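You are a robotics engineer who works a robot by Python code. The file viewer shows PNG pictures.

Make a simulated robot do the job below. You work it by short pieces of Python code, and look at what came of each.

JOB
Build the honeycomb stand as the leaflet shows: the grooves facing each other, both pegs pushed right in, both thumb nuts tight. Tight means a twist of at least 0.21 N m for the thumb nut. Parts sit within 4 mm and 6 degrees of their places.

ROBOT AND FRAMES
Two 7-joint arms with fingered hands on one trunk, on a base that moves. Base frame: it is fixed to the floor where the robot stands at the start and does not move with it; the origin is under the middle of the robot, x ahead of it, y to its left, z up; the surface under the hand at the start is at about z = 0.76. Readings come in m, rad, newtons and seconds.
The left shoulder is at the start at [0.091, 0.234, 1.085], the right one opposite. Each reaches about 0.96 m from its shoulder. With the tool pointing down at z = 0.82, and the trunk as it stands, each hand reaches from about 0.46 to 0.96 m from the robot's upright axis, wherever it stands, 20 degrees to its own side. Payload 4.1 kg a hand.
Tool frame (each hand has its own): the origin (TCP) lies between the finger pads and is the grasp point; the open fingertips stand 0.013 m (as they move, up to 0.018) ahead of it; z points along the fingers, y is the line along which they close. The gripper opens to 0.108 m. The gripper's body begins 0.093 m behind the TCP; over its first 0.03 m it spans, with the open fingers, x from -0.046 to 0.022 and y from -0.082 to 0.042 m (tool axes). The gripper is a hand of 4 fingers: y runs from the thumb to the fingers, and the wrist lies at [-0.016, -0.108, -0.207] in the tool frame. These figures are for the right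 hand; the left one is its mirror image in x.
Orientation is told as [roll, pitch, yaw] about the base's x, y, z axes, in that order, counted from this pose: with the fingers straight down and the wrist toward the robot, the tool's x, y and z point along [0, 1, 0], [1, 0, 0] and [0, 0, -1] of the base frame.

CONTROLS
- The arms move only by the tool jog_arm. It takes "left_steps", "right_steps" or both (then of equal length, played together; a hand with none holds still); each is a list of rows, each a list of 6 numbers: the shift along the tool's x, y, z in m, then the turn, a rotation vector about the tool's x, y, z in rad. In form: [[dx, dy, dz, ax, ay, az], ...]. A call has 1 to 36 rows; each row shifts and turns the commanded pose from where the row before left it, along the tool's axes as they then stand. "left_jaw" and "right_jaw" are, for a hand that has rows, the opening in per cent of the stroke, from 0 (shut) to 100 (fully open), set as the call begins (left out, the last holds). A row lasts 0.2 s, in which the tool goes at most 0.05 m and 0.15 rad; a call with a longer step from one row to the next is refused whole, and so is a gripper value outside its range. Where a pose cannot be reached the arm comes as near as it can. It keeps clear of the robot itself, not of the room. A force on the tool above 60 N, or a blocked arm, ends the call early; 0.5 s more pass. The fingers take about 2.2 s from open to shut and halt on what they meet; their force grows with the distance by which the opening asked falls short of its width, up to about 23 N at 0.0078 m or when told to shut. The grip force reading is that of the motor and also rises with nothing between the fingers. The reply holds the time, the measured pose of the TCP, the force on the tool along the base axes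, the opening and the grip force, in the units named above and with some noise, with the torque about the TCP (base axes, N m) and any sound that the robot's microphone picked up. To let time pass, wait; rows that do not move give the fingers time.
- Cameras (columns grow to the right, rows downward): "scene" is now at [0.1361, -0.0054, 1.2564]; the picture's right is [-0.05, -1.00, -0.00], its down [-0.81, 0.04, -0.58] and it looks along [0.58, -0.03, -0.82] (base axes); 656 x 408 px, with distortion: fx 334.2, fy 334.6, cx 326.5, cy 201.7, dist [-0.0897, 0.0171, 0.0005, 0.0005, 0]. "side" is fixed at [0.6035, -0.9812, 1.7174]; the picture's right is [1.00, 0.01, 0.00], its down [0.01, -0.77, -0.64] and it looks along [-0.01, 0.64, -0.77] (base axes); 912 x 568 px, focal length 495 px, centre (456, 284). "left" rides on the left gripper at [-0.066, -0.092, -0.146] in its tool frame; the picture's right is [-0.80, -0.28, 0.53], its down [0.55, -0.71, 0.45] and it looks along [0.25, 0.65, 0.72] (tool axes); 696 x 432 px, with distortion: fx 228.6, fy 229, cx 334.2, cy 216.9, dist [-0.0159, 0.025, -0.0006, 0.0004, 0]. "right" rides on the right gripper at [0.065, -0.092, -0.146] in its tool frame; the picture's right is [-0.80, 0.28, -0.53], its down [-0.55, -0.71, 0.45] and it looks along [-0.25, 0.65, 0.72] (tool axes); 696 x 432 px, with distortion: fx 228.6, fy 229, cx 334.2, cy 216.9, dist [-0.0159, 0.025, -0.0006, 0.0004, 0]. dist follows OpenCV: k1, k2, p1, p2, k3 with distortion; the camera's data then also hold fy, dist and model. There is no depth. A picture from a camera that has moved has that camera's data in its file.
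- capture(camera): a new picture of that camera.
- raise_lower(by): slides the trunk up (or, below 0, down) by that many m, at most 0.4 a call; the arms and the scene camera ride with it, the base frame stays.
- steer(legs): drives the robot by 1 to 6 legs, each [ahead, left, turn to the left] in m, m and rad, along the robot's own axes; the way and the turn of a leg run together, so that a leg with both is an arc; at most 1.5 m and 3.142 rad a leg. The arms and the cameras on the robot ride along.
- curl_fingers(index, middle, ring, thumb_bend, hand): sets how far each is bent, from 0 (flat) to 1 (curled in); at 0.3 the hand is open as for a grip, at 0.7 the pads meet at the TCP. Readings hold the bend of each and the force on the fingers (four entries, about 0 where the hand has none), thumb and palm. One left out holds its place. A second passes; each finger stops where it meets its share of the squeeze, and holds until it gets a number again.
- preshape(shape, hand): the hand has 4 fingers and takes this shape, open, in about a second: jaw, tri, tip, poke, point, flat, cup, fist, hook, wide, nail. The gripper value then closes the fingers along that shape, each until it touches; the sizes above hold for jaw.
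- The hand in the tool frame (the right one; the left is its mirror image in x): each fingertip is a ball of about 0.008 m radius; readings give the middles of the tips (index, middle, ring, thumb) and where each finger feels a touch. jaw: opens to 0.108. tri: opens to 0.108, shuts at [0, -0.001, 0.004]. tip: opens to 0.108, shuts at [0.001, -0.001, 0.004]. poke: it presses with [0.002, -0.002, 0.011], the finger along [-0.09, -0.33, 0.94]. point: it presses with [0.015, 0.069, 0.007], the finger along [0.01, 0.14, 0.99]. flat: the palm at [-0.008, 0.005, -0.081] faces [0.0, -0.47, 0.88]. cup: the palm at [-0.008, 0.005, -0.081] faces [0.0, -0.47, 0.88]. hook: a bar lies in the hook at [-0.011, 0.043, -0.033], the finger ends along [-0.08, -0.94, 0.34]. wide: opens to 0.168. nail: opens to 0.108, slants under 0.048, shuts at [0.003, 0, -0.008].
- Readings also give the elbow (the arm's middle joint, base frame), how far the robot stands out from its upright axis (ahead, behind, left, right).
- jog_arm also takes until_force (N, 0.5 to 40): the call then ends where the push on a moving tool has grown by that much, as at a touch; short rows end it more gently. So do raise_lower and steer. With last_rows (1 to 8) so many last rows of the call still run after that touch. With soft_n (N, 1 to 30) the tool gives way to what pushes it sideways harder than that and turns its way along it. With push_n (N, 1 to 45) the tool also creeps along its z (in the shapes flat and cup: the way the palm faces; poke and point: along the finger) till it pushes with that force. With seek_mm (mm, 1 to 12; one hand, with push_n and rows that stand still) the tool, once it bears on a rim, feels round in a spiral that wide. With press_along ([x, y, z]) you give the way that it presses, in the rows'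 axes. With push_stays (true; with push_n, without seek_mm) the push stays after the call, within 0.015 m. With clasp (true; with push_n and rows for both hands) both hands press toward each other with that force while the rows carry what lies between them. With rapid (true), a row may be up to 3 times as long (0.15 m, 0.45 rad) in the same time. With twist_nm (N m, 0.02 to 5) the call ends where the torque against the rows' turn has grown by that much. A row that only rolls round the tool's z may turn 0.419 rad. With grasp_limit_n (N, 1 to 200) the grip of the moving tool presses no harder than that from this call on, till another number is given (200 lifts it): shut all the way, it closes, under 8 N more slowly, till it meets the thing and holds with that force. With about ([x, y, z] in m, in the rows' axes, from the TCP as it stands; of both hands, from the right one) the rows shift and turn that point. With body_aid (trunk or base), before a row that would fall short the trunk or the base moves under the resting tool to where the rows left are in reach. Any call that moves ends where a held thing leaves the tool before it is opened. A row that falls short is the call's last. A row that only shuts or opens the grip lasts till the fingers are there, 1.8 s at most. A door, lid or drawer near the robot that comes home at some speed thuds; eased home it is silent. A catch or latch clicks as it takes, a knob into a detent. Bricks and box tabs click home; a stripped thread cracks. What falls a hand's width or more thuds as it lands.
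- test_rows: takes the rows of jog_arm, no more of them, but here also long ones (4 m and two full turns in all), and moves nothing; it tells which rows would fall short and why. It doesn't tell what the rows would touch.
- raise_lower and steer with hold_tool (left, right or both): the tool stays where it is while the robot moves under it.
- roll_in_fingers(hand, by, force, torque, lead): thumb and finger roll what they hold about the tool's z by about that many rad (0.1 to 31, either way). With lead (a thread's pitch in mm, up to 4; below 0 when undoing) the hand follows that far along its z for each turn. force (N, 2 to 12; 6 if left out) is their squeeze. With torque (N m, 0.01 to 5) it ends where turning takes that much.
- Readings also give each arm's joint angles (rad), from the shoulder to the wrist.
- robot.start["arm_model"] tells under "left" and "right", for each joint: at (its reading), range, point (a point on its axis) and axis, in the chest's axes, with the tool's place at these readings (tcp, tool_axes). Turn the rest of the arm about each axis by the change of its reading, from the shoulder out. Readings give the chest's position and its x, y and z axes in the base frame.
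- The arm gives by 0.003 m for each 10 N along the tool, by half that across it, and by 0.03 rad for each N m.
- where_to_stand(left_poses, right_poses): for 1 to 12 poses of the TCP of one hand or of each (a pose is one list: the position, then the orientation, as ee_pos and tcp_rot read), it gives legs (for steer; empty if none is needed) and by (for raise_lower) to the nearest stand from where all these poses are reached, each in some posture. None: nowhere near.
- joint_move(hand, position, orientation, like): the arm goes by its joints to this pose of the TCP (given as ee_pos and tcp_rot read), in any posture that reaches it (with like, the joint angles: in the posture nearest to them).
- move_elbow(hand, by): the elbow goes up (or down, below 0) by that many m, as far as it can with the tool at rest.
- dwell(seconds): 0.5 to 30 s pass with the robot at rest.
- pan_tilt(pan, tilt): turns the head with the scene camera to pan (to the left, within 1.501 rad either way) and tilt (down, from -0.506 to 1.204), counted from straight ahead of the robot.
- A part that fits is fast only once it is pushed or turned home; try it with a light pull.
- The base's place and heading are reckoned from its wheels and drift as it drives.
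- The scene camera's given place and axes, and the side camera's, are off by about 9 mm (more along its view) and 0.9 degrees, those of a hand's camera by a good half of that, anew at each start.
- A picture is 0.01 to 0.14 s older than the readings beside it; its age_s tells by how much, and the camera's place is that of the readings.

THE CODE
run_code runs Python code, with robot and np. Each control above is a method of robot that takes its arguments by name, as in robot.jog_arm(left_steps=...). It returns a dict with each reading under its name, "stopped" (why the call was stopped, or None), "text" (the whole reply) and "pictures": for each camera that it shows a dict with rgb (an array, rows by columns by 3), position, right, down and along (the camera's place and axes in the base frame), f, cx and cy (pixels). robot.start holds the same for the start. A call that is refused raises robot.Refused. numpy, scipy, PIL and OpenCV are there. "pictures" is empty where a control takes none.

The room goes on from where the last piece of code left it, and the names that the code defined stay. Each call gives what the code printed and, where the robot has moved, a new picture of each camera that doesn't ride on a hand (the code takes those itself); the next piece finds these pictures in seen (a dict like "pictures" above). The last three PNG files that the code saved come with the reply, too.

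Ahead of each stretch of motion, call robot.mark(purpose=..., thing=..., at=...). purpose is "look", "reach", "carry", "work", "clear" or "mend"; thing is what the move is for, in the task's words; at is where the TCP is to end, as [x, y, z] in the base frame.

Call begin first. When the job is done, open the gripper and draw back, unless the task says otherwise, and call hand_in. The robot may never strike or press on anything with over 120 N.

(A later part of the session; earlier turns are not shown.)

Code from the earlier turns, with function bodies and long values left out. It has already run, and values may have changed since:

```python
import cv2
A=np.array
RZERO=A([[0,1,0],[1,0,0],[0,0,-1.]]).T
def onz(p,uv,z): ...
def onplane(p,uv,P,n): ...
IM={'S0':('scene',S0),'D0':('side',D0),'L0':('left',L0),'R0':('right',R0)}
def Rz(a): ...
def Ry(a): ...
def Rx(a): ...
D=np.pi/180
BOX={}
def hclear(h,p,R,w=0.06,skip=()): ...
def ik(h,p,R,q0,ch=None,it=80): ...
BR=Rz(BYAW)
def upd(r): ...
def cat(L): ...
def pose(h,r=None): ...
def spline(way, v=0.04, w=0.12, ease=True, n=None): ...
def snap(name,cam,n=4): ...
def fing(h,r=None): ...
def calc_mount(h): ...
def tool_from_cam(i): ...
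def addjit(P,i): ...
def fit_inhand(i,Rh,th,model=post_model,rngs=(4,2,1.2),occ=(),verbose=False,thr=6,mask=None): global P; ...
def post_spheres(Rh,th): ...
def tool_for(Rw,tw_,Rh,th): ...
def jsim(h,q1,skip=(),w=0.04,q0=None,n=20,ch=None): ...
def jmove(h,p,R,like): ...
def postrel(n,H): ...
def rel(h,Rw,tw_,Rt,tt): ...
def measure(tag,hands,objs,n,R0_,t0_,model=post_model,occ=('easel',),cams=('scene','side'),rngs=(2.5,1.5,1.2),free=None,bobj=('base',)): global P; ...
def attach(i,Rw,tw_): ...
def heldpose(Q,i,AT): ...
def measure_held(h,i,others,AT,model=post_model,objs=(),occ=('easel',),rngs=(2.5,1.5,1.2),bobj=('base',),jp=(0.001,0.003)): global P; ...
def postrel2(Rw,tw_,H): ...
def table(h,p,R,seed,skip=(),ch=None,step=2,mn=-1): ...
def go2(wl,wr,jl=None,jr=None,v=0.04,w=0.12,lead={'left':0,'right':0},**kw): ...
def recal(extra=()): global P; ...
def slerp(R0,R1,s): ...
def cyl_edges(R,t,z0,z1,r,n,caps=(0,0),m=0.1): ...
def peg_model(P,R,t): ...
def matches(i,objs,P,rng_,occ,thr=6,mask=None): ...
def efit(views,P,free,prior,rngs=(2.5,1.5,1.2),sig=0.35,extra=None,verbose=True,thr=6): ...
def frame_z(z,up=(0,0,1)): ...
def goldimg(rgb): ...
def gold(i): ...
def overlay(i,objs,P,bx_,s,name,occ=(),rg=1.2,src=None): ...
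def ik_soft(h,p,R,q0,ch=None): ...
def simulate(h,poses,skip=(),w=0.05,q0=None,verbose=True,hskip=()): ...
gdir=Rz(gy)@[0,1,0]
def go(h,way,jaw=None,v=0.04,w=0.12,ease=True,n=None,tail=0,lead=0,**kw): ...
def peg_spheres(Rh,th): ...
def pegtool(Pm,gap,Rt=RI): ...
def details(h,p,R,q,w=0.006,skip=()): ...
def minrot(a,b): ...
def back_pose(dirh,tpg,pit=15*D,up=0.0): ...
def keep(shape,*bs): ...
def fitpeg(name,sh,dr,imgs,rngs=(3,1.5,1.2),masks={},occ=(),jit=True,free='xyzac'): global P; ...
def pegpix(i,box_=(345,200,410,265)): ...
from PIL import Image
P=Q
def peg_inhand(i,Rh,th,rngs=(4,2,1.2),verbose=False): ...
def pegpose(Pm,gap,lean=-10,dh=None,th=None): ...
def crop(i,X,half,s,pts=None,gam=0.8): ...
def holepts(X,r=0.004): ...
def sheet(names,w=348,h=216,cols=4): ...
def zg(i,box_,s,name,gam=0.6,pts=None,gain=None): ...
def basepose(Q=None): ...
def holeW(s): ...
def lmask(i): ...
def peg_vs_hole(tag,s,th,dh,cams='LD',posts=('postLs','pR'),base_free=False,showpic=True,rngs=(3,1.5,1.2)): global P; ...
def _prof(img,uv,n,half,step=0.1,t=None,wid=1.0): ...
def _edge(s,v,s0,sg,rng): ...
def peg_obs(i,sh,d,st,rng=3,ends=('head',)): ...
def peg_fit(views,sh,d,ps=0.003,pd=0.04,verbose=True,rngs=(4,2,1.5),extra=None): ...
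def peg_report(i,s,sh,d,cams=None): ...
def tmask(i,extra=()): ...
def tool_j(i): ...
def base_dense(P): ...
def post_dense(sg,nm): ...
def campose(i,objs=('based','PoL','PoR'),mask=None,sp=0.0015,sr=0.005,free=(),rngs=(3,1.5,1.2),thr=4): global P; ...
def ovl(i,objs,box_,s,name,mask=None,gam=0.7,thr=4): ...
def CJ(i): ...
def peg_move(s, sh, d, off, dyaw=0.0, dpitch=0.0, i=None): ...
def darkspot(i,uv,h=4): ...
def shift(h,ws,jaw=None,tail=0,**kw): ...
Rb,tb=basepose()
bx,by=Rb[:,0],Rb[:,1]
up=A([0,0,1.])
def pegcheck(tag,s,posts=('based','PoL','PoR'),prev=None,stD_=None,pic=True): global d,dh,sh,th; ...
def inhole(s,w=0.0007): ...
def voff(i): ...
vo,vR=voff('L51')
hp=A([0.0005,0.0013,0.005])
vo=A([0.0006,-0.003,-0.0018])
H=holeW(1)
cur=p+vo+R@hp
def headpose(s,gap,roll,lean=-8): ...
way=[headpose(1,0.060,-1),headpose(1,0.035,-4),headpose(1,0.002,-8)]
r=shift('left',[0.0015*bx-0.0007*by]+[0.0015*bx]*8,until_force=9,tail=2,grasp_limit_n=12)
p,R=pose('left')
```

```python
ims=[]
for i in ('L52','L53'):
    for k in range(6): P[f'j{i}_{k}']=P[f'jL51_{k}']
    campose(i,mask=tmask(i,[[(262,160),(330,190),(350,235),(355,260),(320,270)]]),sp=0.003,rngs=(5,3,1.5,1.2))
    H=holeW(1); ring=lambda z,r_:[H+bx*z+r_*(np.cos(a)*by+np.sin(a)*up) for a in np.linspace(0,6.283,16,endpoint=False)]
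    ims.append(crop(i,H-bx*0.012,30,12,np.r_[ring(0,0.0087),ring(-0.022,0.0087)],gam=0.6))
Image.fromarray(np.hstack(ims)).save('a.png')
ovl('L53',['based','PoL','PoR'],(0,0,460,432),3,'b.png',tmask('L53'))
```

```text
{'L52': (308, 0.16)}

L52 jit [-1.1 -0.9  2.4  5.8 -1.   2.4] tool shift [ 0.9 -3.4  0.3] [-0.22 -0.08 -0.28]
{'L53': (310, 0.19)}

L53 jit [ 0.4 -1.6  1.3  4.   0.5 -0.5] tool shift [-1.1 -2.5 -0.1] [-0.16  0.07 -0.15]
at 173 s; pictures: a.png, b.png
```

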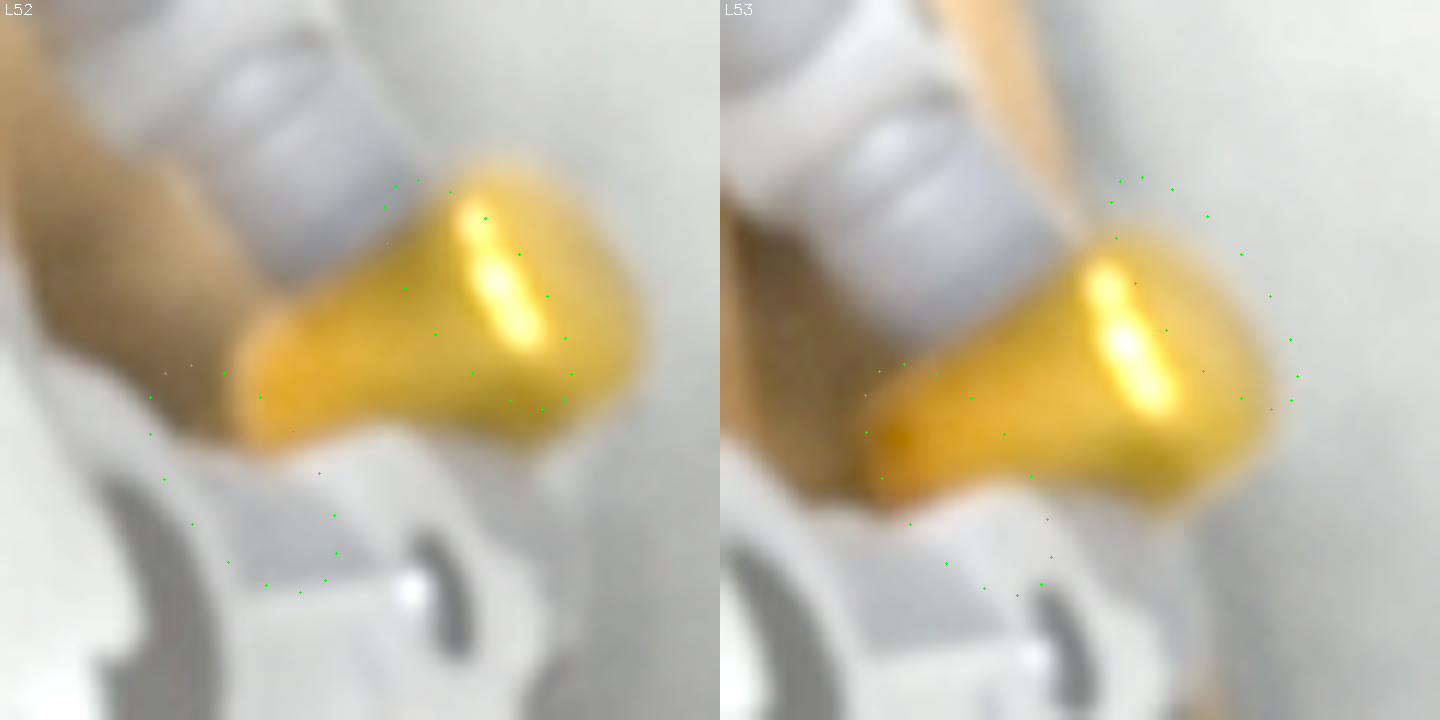

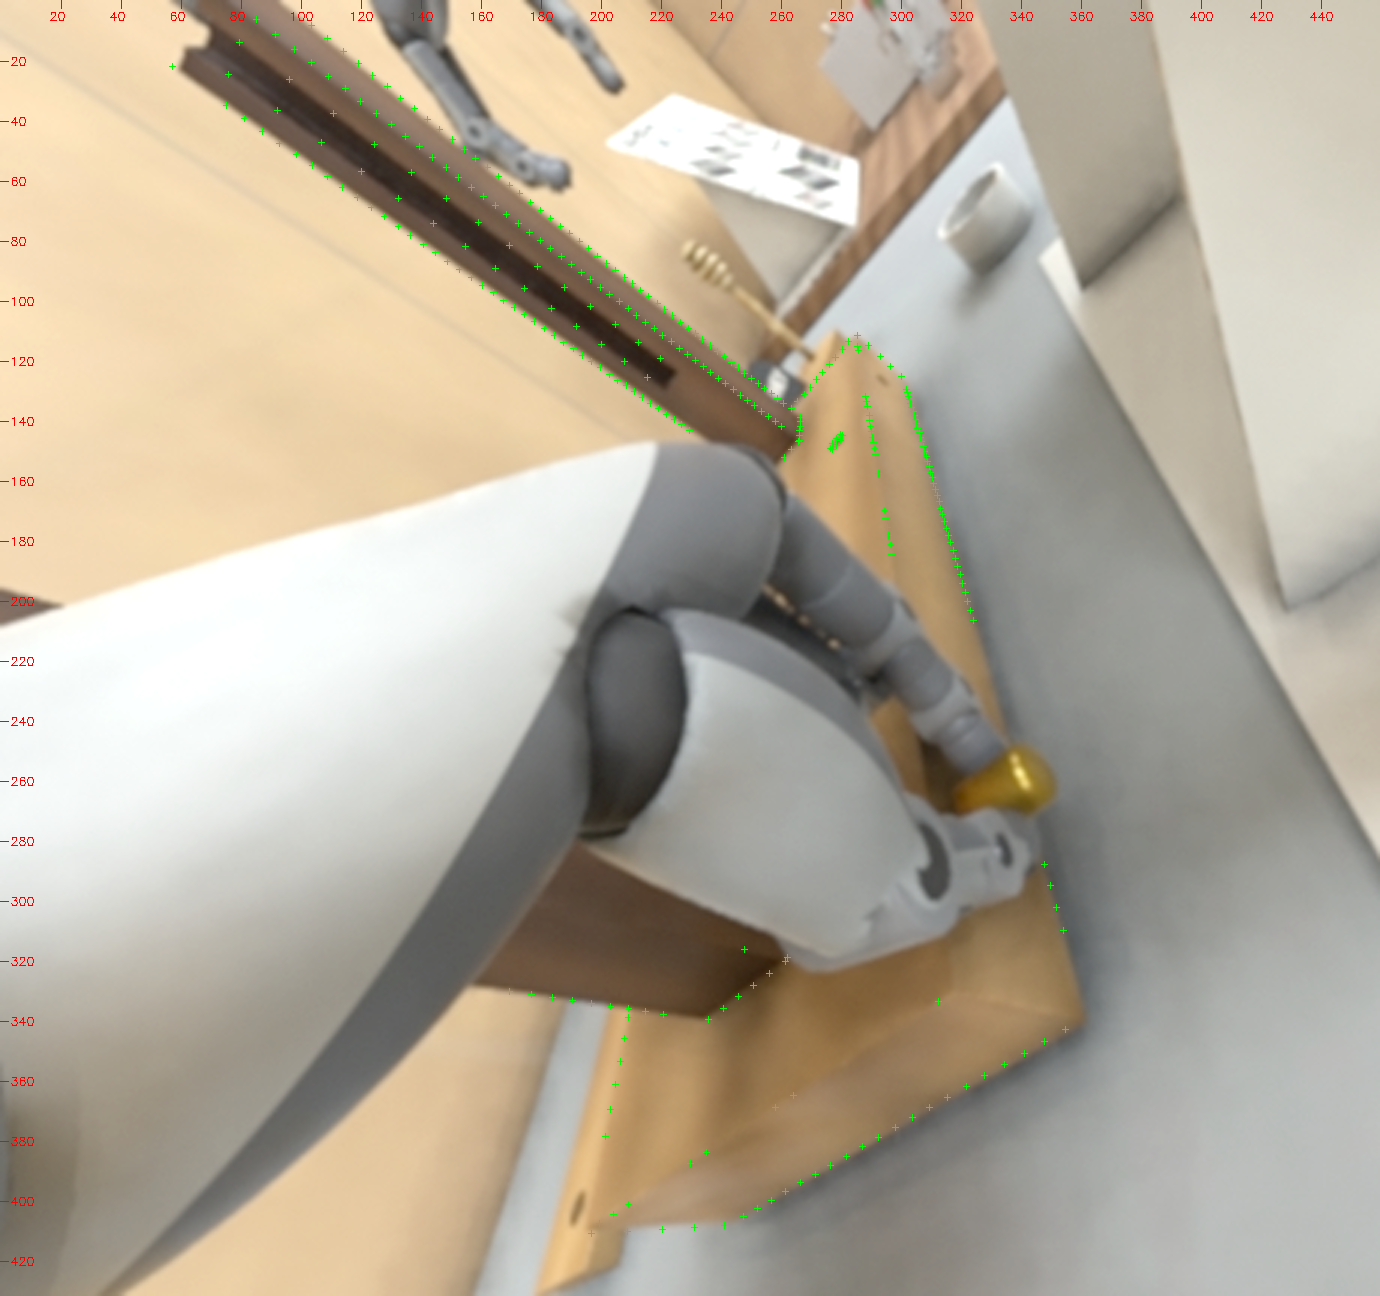

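```python
r=shift('left',[-0.001*bx]*3,until_force=4,tail=3); fing('left')
snap('L54','left',4)
i='L54'
for k in range(6): P[f'j{i}_{k}']=P[f'jL53_{k}']
campose(i,mask=tmask(i,[[(262,160),(330,190),(350,235),(355,260),(320,270)]]),sp=0.003,rngs=(5,3,1.5,1.2))
Image.fromarray(np.hstack([crop(i,H-bx*0.012,30,12,np.r_[ring(0,0.0087),ring(-0.022,0.0087)],gam=0.6) for i in ('L53','L54')])).save('a.png')
```

```text
shift left moved [-4.   0.  -0.5] stopped None F [0.36, 0.13, -0.33] T [0.01, 0.02, 0.04] w 0.0149 
   tips [[-0.0007, 0.0154, 0.0041], [0.0086, -0.0032, -0.0643], [0.0275, -0.0042, -0.071], [-0.0005, -0.0127, 0.0024]] 
   touch [[-0.001, 0.0098, 0.0051], None, None, [0.0, -0.007, 0.004]] ff [9.8, 0.0, 0.1, 0.1, 10.1, 0.1] w 0.0149 g 12.1 F [0.36, 0.13, -0.33] T [0.01, 0.02, 0.04]
{'L54': (305, 0.17)}

L54 jit [ 0.2 -1.3  2.   2.7  0.  -0.5] tool shift [-0.4 -2.6 -0.6] [-0.12  0.05 -0.09]
at 174 s; pictures: scene, side, a.png
```

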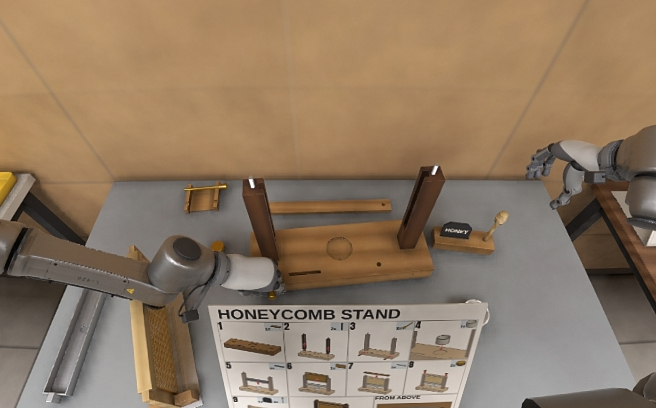

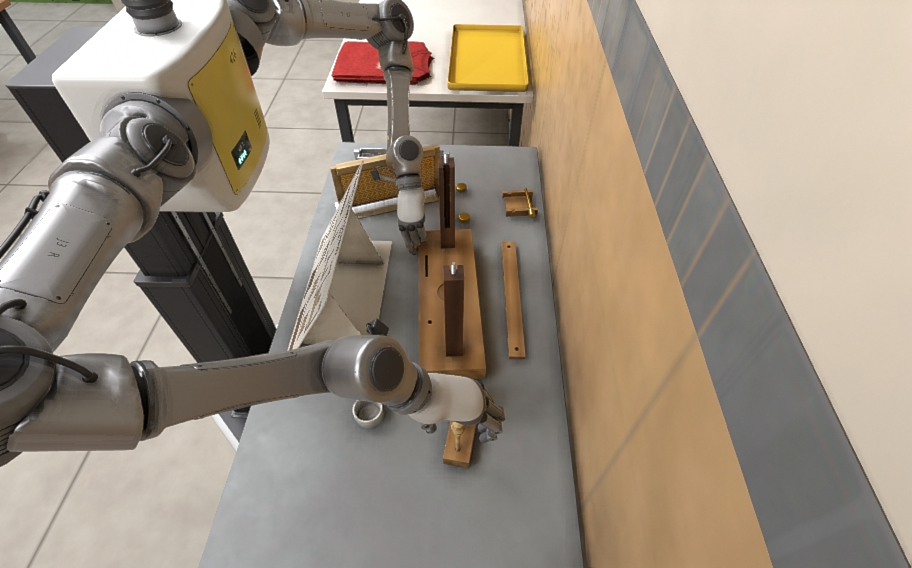

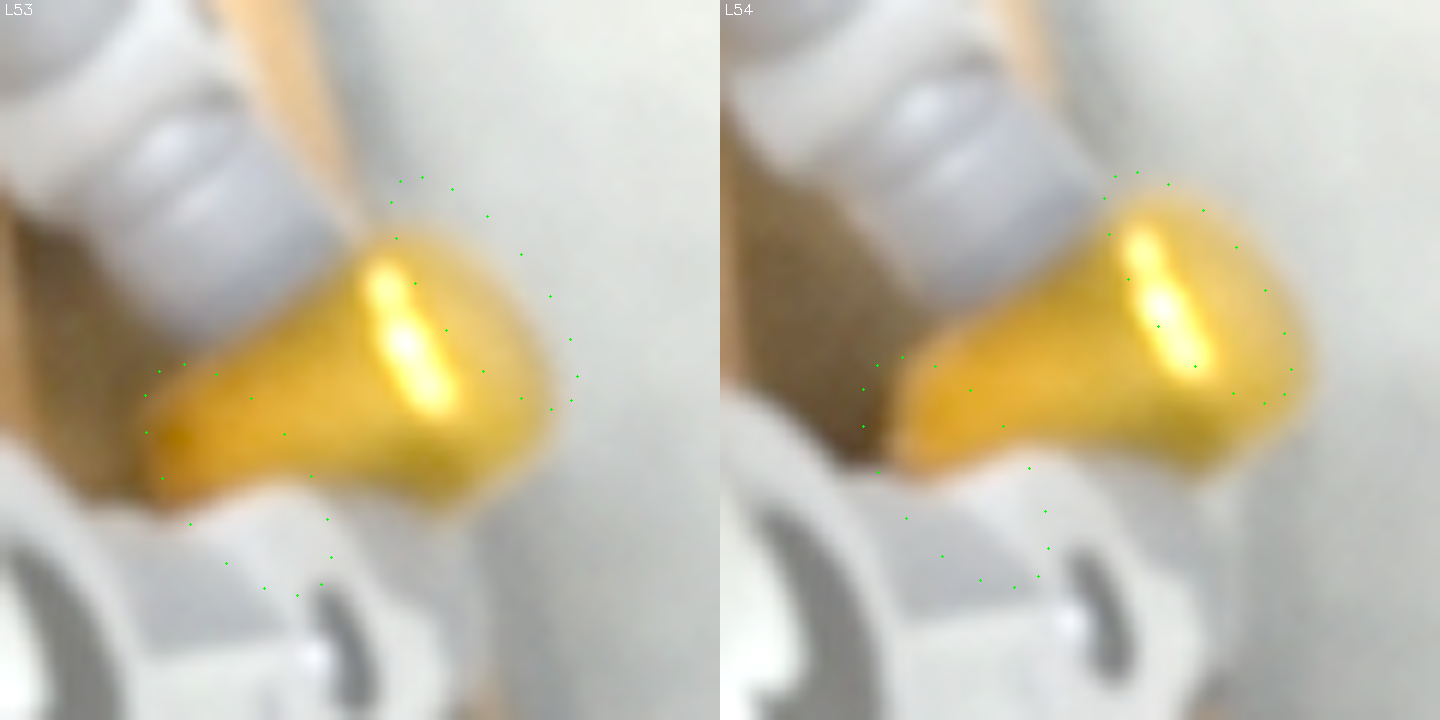

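```python
r=shift('left',[0.0015*bx]*3+[0.0005*bx],tail=3); fing('left')
snap('L55','left',4)
i='L55'
for k in range(6): P[f'j{i}_{k}']=P[f'jL53_{k}']
campose(i,mask=tmask(i,[[(262,160),(330,190),(350,235),(355,260),(320,270)]]),sp=0.003,rngs=(5,3,1.5,1.2))
Image.fromarray(np.hstack([crop(i,H-bx*0.012,30,12,np.r_[ring(0,0.0087),ring(-0.022,0.0087)],gam=0.6) for i in ('L53','L55')])).save('a.png')
```

```text
shift left moved [ 5.   0.4 -0.4] stopped None F [-2.61, 0.0, 0.65] T [-0.01, 0.04, 0.08] w 0.0149 
   tips [[-0.0007, 0.0154, 0.0041], [0.0086, -0.0032, -0.0643], [0.0275, -0.0042, -0.071], [-0.0005, -0.0127, 0.0024]] 
   touch [[-0.0017, 0.009, 0.005], None, None, [0.0007, -0.0097, 0.0037]] ff [10.0, 0.0, 0.0, 0.1, 13.1, 0.0] w 0.0149 g 12.4 F [-2.61, 0.0, 0.65] T [-0.01, 0.04, 0.08]
{'L55': (300, 0.17)}

L55 jit [-0.1 -1.   1.   3.3  2.5  0.4] tool shift [-0.7 -1.9 -0.1] [-0.05  0.11 -0.21]
at 176 s; pictures: scene, side, a.png
```

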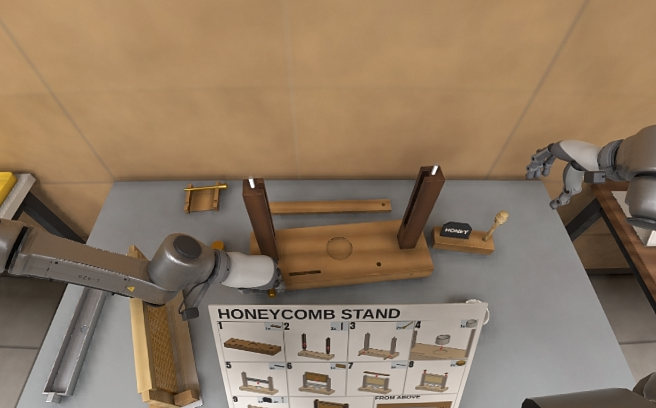

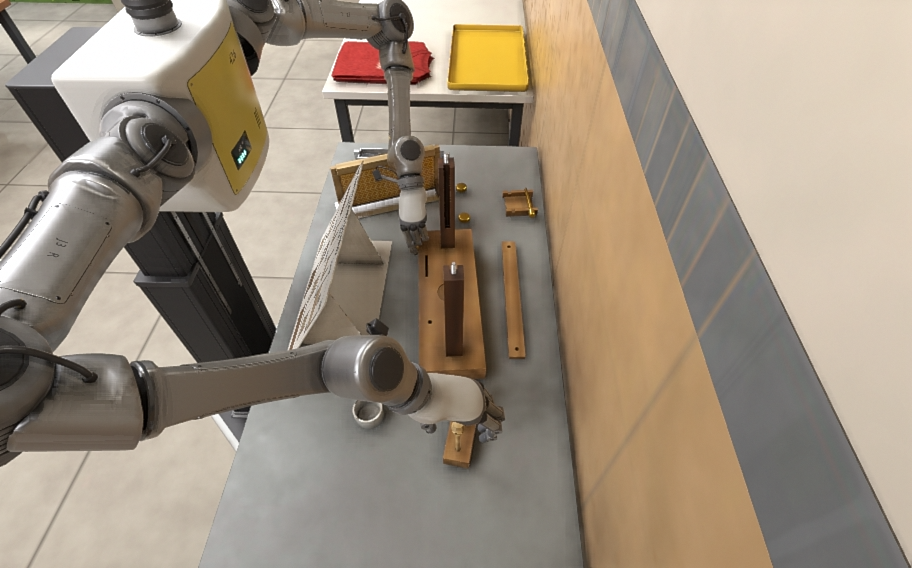

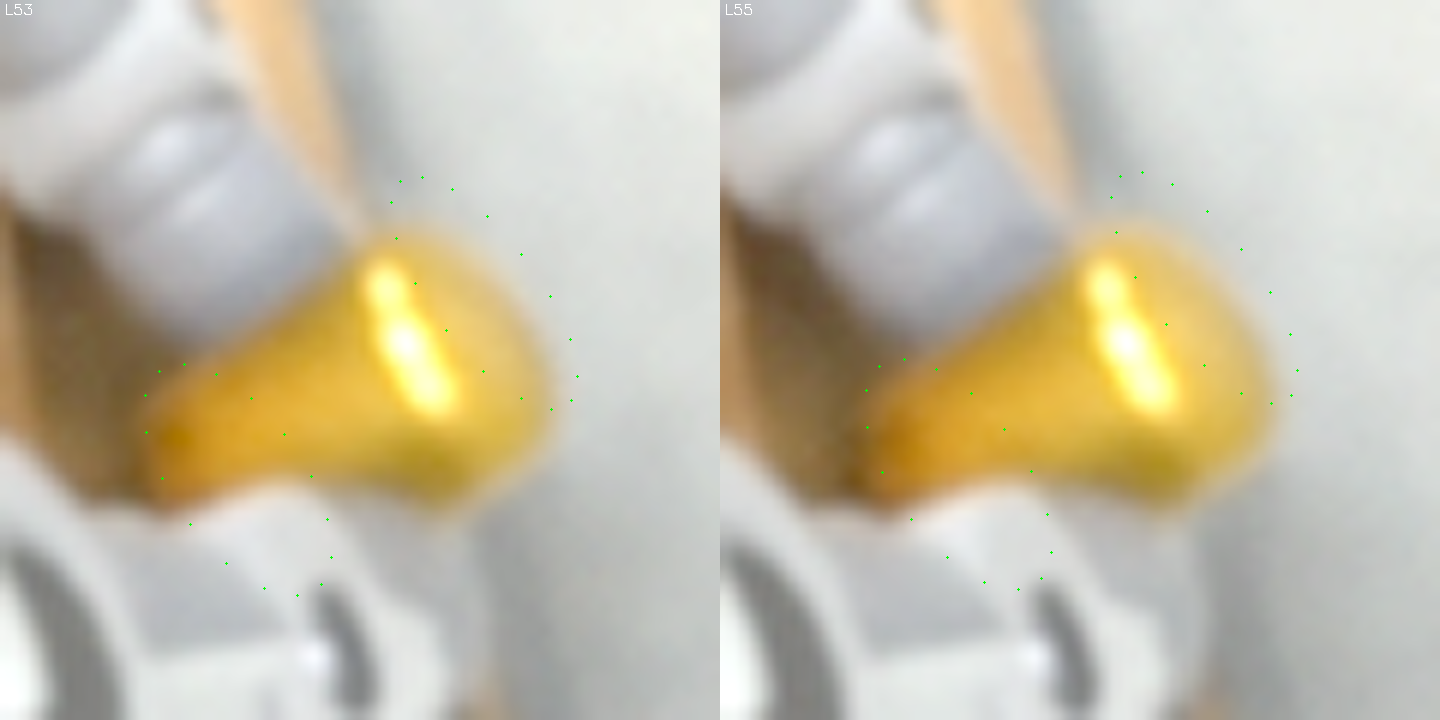

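```python
r=shift('left',[[0,0,0],[0,0,0],-0.003*bx,-0.003*bx],jaw=21); fing('left')
r=shift('left',[[0,0,0]]*4,jaw=0,grasp_limit_n=12); fing('left')
snap('L56','left',4)
r=shift('left',[0.0007*bx]*7,until_force=7,tail=2); fing('left')
snap('L57','left',4)
for i in ('L56','L57'):
    for k in range(6): P[f'j{i}_{k}']=P[f'jL53_{k}']
    campose(i,mask=tmask(i,[[(262,160),(330,190),(350,235),(355,260),(320,270)]]),sp=0.003,rngs=(5,3,1.5,1.2))
Image.fromarray(np.hstack([crop(i,H-bx*0.012,30,12,np.r_[ring(0,0.0087),ring(-0.022,0.0087)],gam=0.6) for i in ('L56','L57')])).save('a.png')
```

```text
shift left moved [-5.3  0.5  1.5] stopped None F [-0.5, 0.5, -0.4] T [0.0, 0.02, 0.01] w 0.0248 
   tips [[0.0001, 0.0189, 0.0039], [0.0094, -0.0042, -0.0612], [0.0271, -0.0045, -0.0678], [0.0008, -0.0187, 0.0028]] 
   touch None ff [0.0, 0.2, 0.1, 0.1, 0.0, 0.0] w 0.0248 g 0.1 F [-0.5, 0.5, -0.4] T [0.0, 0.02, 0.01]
  shift left moved [ 0.2 -0.1  0.1] stopped None F [0.46, -0.16, 0.19] T [-0.03, 0.0, 0.02] w 0.0117 
   tips [[-0.0014, 0.0147, 0.0042], [0.0092, -0.0027, -0.0623], [0.0268, -0.0057, -0.0701], [0.0, -0.0132, 0.0021]] 
   touch [[-0.0009, 0.0101, 0.0052], None, None, [-0.0004, -0.0072, 0.0037]] ff [11.6, 0.0, 0.0, 0.0, 11.1, 0.1] w 0.0117 g 12.1 F [0.46, -0.16, 0.19] T [-0.03, 0.0, 0.02]
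  shift left moved [ 0.8 -0.1 -0.9] stopped stopped in row 8 (left hand): the force on the tool changed by as much as was asked; the commanded pose now lies on the row's line, as far along as the tool got F [-1.2, -0.3, 1.7] T [-0.01, 0.06, 0.03] w 0.0116 
   tips [[-0.0017, 0.0154, 0.0051], [0.0088, -0.0018, -0.0631], [0.0287, -0.0039, -0.0713], [0.0, -0.0132, 0.0021]] 
   touch [[-0.0019, 0.0102, 0.0049], None, None, [-0.0005, -0.0076, 0.0042]] ff [12.1, 0.1, 0.1, 0.1, 11.6, 0.1] w 0.0116 g 11.9 F [-1.2, -0.3, 1.7] T [-0.01, 0.06, 0.03]
{'L56': (306, 0.17)}

L56 jit [-0.2 -0.7  3.   3.4  0.8 -1.1] tool shift [ 0.5 -3.1 -1.2] [-0.14  0.11 -0.12]
{'L57': (314, 0.18)}

L57 jit [ 0.1 -1.4  2.3  3.   0.6 -1.4] tool shift [-0.4 -3.  -0.7] [-0.14  0.11 -0.08]
at 182 s; pictures: scene, side, a.png
```

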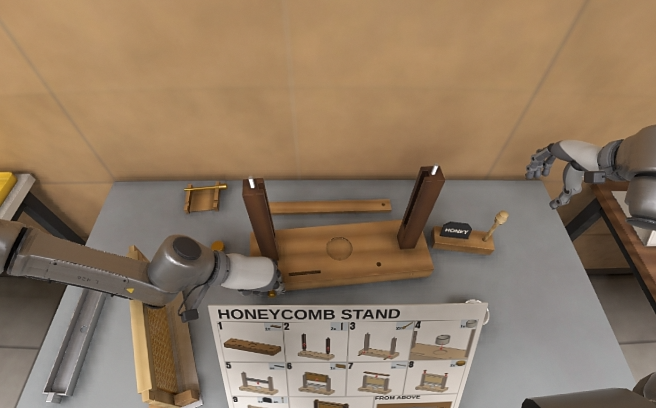

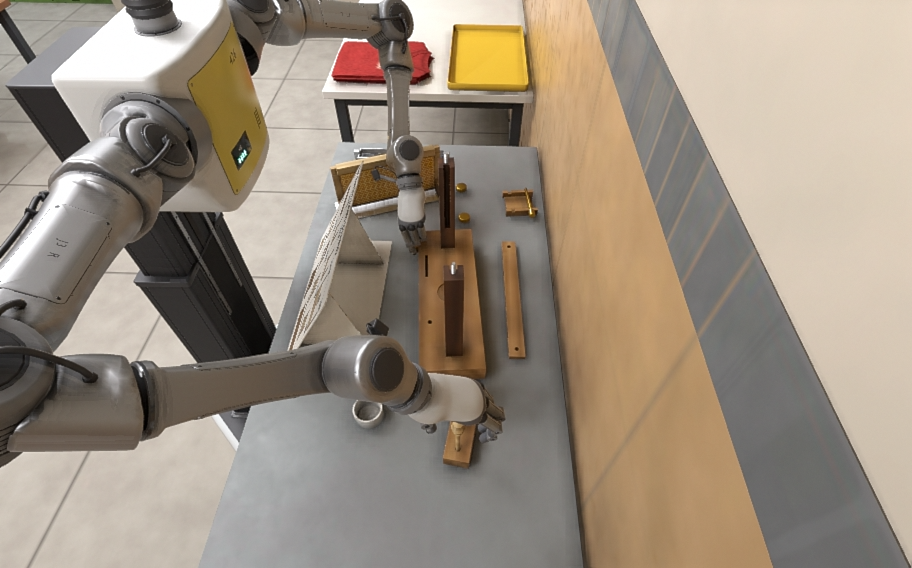

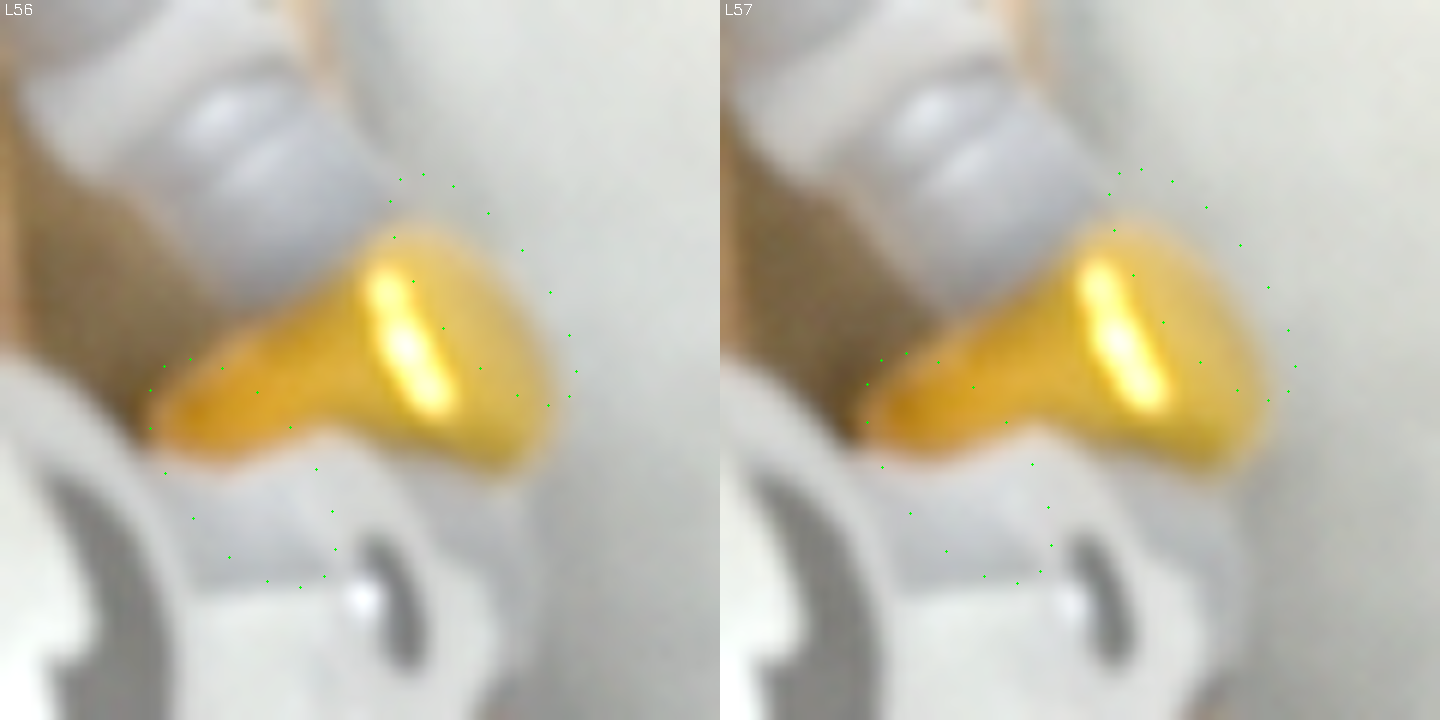

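```python
print(BOX['wall'])
zg('D36',(480,150,570,230),11,'a.png',gam=0.9)
q=CJ('L43'); print('wall foot',[onz(q,uv,0.759) for uv in ((330,213.5),(360,196.5),(400,173.5))])
Image.fromarray(cv2.resize(IM['L43'][1]['rgb'],None,fx=2,fy=2,interpolation=cv2.INTER_CUBIC)).save('b.png')
```

```text
(array([ 0.935, -0.23 ,  1.2  ]), array([0.1, 1.5, 1.2]), array([[ 0.9997,  0.026 ,  0.    ],
       [-0.026 ,  0.9997, -0.    ],
       [-0.    ,  0.    ,  1.    ]]))
wall foot [array([0.846 , 0.1088, 0.759 ]), array([0.843 , 0.0663, 0.759 ]), array([0.8398, 0.0156, 0.759 ])]
at 182 s; pictures: a.png, b.png
```

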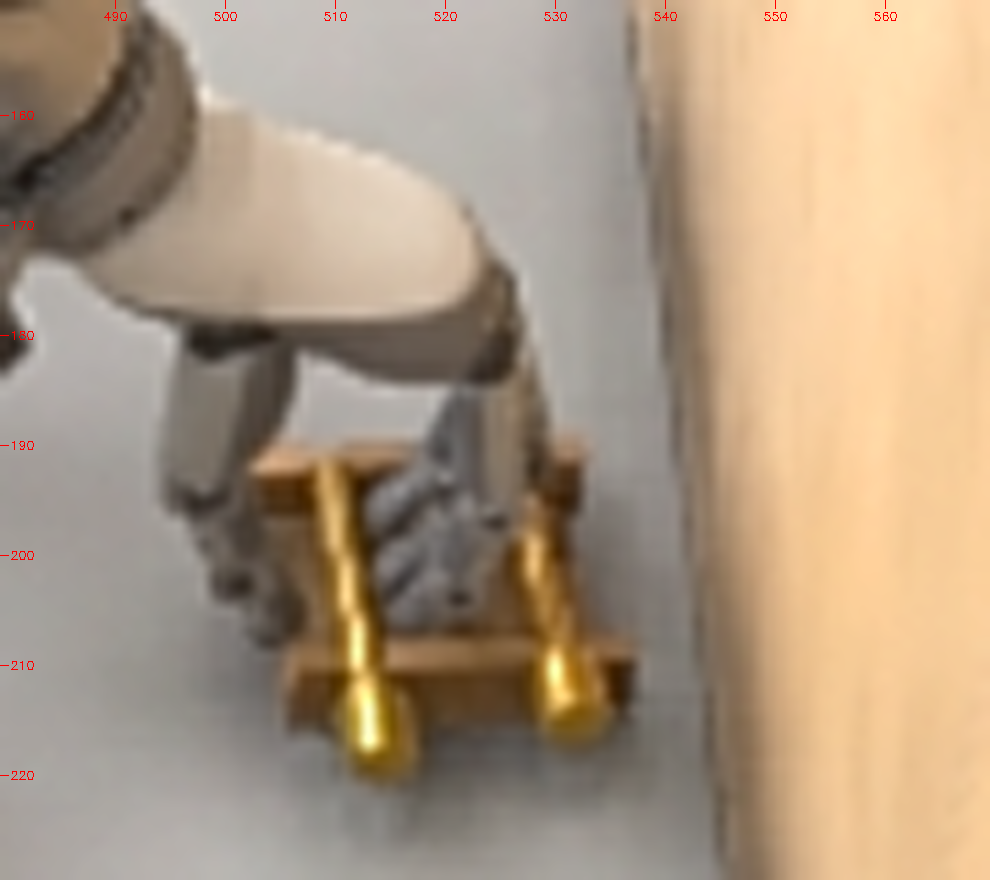

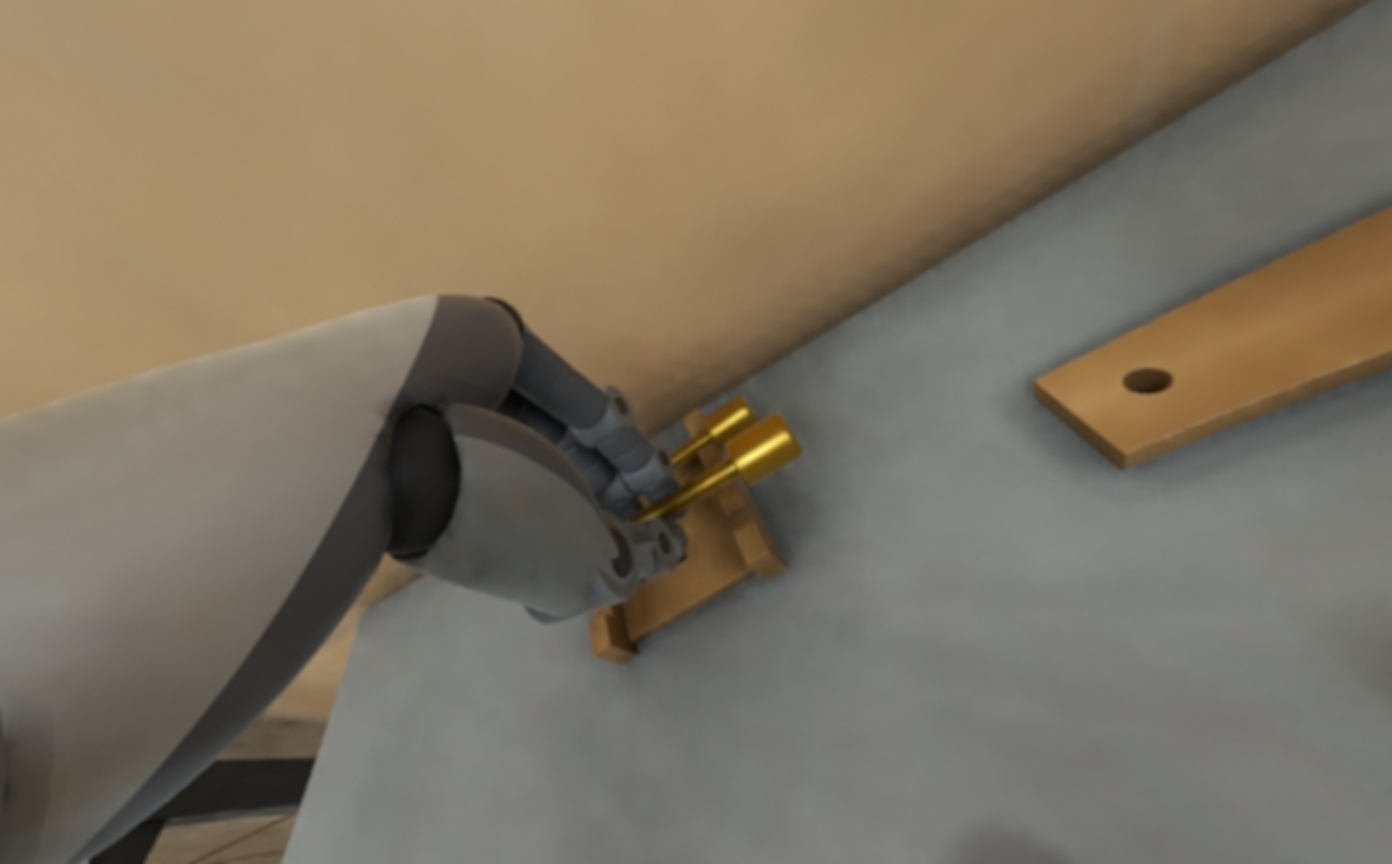

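```python
q=CJ('D36'); p36,R36=tool_from_cam('L36')
for nm,uv,y in (('mid PIP',(529.4,191),0.108),('idx PIP',(526.5,198),0.089),('idx MCP',(526.5,177),0.089),('idx PIP axis',(524.5,197.2),0.080),('idx DIP axis',(521.5,204),0.081),('thumb DIP',(500.5,203),0.09),('thumb knuckle',(497,195),0.09)):
    X=onplane(q,uv,A([0,y,0]),A([0,1.,0])); print(nm,X,np.round(R36.T@(X-p36),4))
print('table edge',onz(q,(543.3,210),0.759),onz(q,(540.3,180),0.759),'far peg',onz(q,(528.3,200),0.780),onz(q,(531.2,212),0.780),'near',onz(q,(510.2,200),0.780))
for pit in (-10,-15,-20,-25):
    Rf=Rz(0.059)@Ry(pit*D)@RZERO; pf=A([0.800,0.1025,0.780])-Rf@A([0,0,0.001])
    q_,ok=ik('left',pf,Rf,A([0.976,0.932,-1.791,1.573,0.127,-0.796,1.96]))[:2]; print(pit,ok,np.round(q_,2)); details('left',pf,Rf,q_,w=0.018)
```

```text
mid PIP [0.7964 0.108  0.8201] [ 0.0033  0.0519 -0.0341]
idx PIP [0.7878 0.089  0.8107] [-0.0146  0.04   -0.026 ]
idx MCP [0.7797 0.089  0.8834] [-0.0121  0.0381 -0.0991]
idx PIP axis [0.7804 0.08   0.8211] [-0.0223  0.0324 -0.0372]
idx DIP axis [0.7748 0.081  0.7955] [-0.021   0.0249 -0.0122]
thumb DIP [0.7165 0.09   0.7908] [-0.0043 -0.0318 -0.0118]
thumb knuckle [0.7047 0.09   0.8197] [-0.0021 -0.0411 -0.0416]
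table edge [0.8427 0.0979 0.759 ] [0.8475 0.2349 0.759 ] far peg [0.7986 0.1166 0.78  ] [0.8025 0.0654 0.78  ] near [0.7464 0.1159 0.78  ]
-10 True [ 0.95  0.87 -1.74  1.35  0.   -0.62  1.98]
      [('table', 'hand', 32, 0.008), ('wall', 'hand', 7, -0.0), ('pegrest', 'hand', 32, 0.004), ('sup1', 'hand', 11, 0.002), ('sup2', 'hand', 25, 0.018)]
-15 True [ 0.89  0.86 -1.69  1.34 -0.17 -0.65  2.07]
      [('table', 'hand', 32, 0.007), ('wall', 'hand', 7, 0.004), ('pegrest', 'hand', 32, 0.003), ('sup1', 'hand', 11, 0.002), ('sup2', 'hand', 25, 0.018)]
-20 True [ 0.84  0.86 -1.65  1.32 -0.34 -0.68  2.16]
      [('table', 'hand', 32, 0.005), ('wall', 'hand', 7, 0.008), ('comb0', 'arm', 15, 0.03), ('pegrest', 'hand', 32, 0.001), ('sup1', 'hand', 11, 0.003), ('sup2', 'hand', 25, 0.019)]
-25 True [ 0.79  0.85 -1.61  1.29 -0.49 -0.72  2.25]
      [('table', 'hand', 32, 0.004), ('wall', 'hand', 7, 0.013), ('comb0', 'arm', 15, 0.012), ('pegrest', 'hand', 32, 0.0), ('sup1', 'hand', 11, 0.004), ('sup2', 'hand', 25, 0.019)]
at 182 s; pictures: none, as the robot has not moved
```

```python
p,R=pose('left')
p1=p+A([-0.008,0.025,0.062])
robot.mark(purpose='clear',thing='peg',at=list(map(float,p1)))
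r=go('left',[(p+[0,0,0.02],R),(p1,R)],jaw=32,v=0.018,lead=2)
snap('L58','left',4)
r=upd(robot.preshape(shape='jaw',hand='left'))
RF=Rz(0.059)@Ry(-15*D)@RZERO; shF2=A([0.8020,0.0745,0.7795]); axF=shF2+gdir*0.029
pF=axF-RF@A([0,0,0.0015]); pFa=pF+A([-0.010,0,0.032])
p,R=pose('left')
way=[(A([0.545,0.02,0.885]),slerp(R,RF,0.25)),(A([0.68,0.085,0.87]),slerp(R,RF,0.75)),(pFa+[-0.025,0,0.015],RF),(pFa,RF)]
ps=spline([pose('left')]+way,0.035,0.12); q=simulate('left',ps[:6],w=0.1); q=simulate('left',ps[6:],w=0.02,q0=q)
Image.fromarray(cv2.resize(IM['L58'][1]['rgb'],None,fx=2,fy=2,interpolation=cv2.INTER_CUBIC)).save('a.png')
```

```text
go left 8 rows; stopped None err [-0.4 -0.1  1.3] [-0.2 -0.2 -0.1] F [0.6, -1.0, -0.3] w 0.0338 q [1.063, 1.133, -2.005, 2.121, -0.429, -0.138, 1.162] elb [0.405, 0.3395, 1.2448]  clr (0.078, 'easel')
left rows 6 arm (0.09, 'comb0', 5) hand (0.002, 'postL', 1) held (9,) bad [] marg 0.4 j6min 0.11 q [ 0.72  1.32 -1.56  2.03 -0.35 -0.22  1.36] elb [0.314 0.392 1.234]
left rows 10 arm (0.056, 'comb0', 9) hand (0.013, 'wall', 9) held (9,) bad [] marg 0.5 j6min 0.28 q [ 0.72  0.9  -1.36  1.48 -0.08 -0.73  1.72] elb [0.388 0.3   1.123]
at 186 s; pictures: scene, side, a.png
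```

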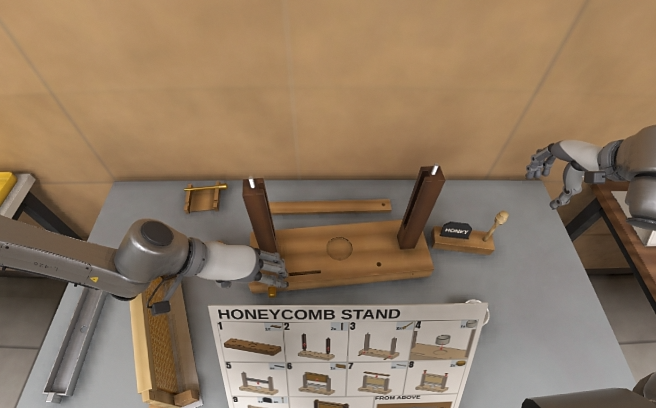

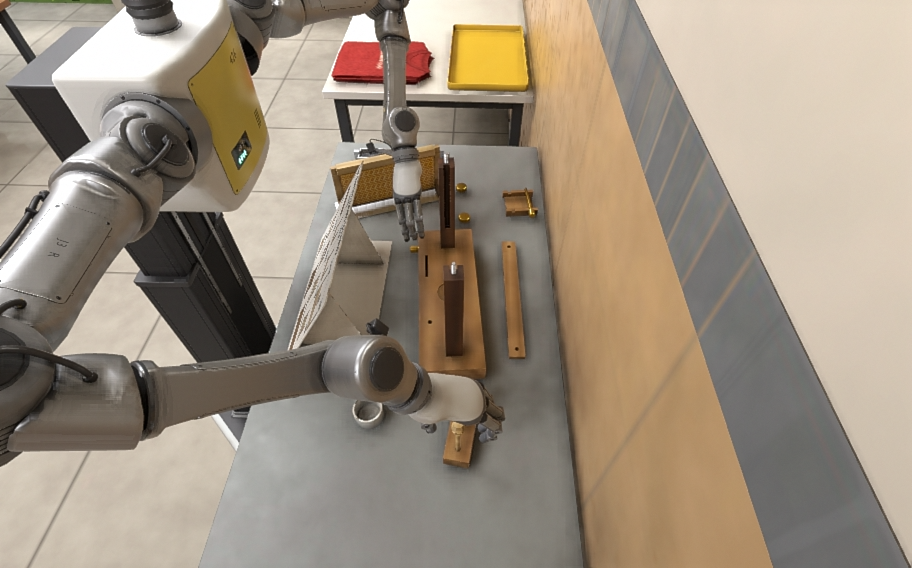

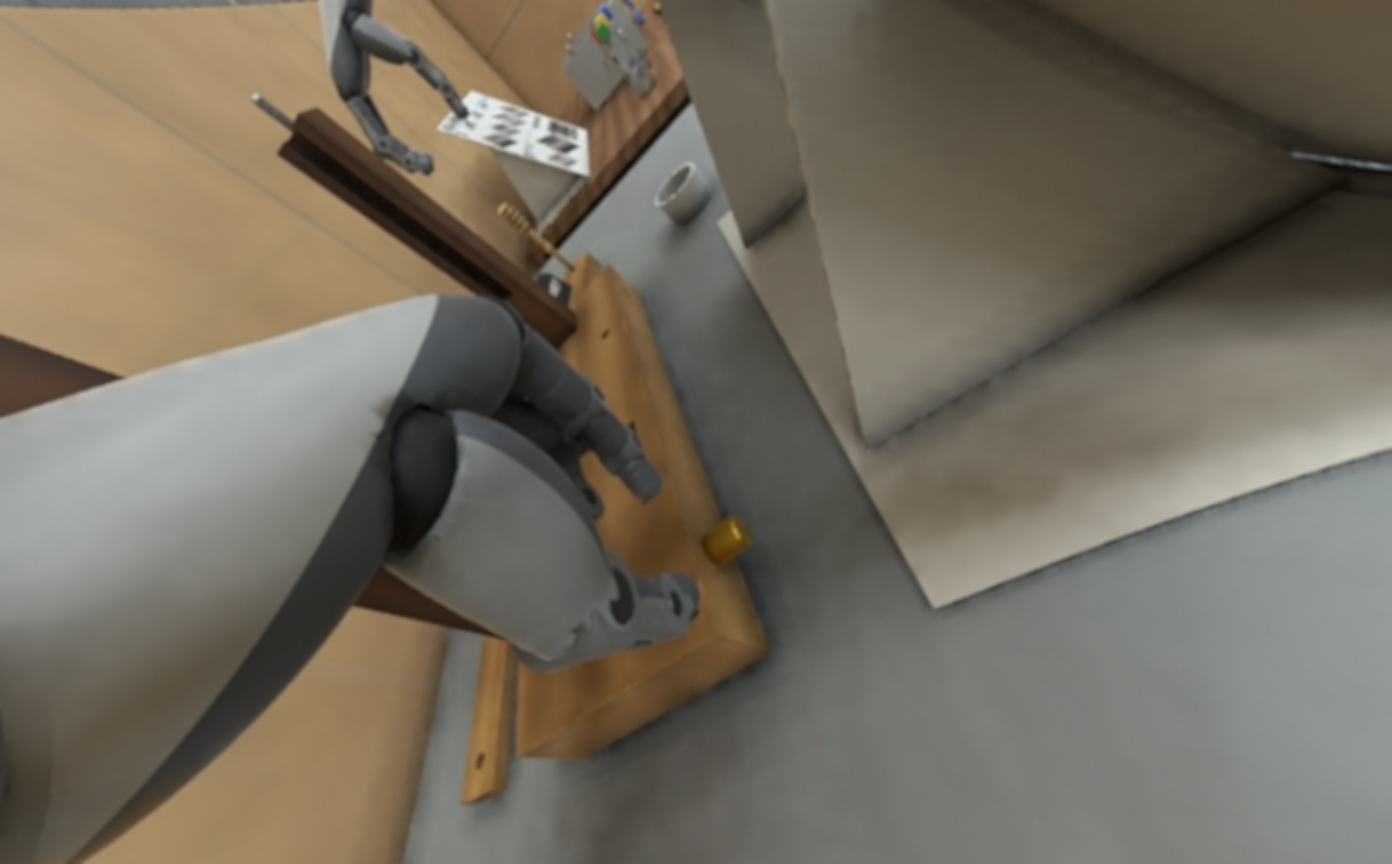

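```python
way=[(A([0.50,0.015,0.885]),slerp(R,RF,0.1)),(A([0.58,0.075,0.885]),slerp(R,RF,0.42)),(A([0.70,0.10,0.865]),slerp(R,RF,0.85)),(pFa+[-0.025,0,0.013],RF),(pFa,RF)]
ps=spline([pose('left')]+way,0.035,0.12); q=simulate('left',ps[:7],w=0.1); q=simulate('left',ps[7:],w=0.02,q0=q)
ok=hclear('left',*ps[0],0.1)[0]>0 and min(hclear('left',p_,R_,0.1)[0] for p_,R_ in ps[:7])>0.015
print(ok)
if ok:
    robot.mark(purpose='reach',thing='peg',at=list(map(float,pF)))
    r=go('left',way,jaw=14,v=0.035,w=0.12); fing('left')
    r=upd(robot.curl_fingers(ring=0.775,hand='left')); print(r['left_bend']); fing('left')
    snap('L59','left',6); snap('D59','side',8)
    Image.fromarray(np.hstack([crop('L59',shF2+gdir*0.015,60,6),crop('D59',shF2+gdir*0.03,30,12)])).save('a.png')
```

```text
left rows 7 arm (0.091, 'easel', 0) hand (0.022, 'postL', 1) held (9,) bad [] marg 0.39 j6min 0.01 q [ 0.63  1.39 -1.47  2.04 -0.33 -0.13  1.27] elb [0.286 0.405 1.24 ]
left rows 11 arm (0.051, 'comb0', 10) hand (0.013, 'wall', 10) held (9,) bad [] marg 0.49 j6min 0.19 q [ 0.67  0.88 -1.27  1.48 -0.07 -0.74  1.64] elb [0.38  0.298 1.109]
True
  go left 18 rows; stopped None err [ 0.6  0.2 -0.3] [0.3 0.1 0. ] F [0.0, -0.4, 0.8] w 0.0159 q [0.667, 0.881, -1.269, 1.494, -0.07, -0.742, 1.634] elb [0.3785, 0.3005, 1.1091]  clr (0.052, 'comb0')
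   tips [[-0.0093, 0.0145, 0.0038], [0.0094, 0.0152, 0.0034], [0.0275, 0.0156, 0.0002], [-0.0003, -0.0177, 0.0034]] 
   touch None ff [0.0, 0.0, 0.0, 0.0, 0.1, 0.0] w 0.0159 g 0.1 F [0.0, -0.4, 0.8] T [-0.01, 0.0, 0.01]
[0.65, 0.65, 0.76, 0.65]
   tips [[-0.0093, 0.0145, 0.0038], [0.0094, 0.0152, 0.0034], [0.0283, -0.006, -0.0116], [-0.0003, -0.0177, 0.0034]] 
   touch None ff [0.1, 0.0, 0.0, 0.1, 0.0, 0.0] w 0.0181 g 0.0 F [0.18, 0.05, -0.1] T [0.02, 0.0, 0.02]
at 191 s; pictures: scene, side, a.png
```

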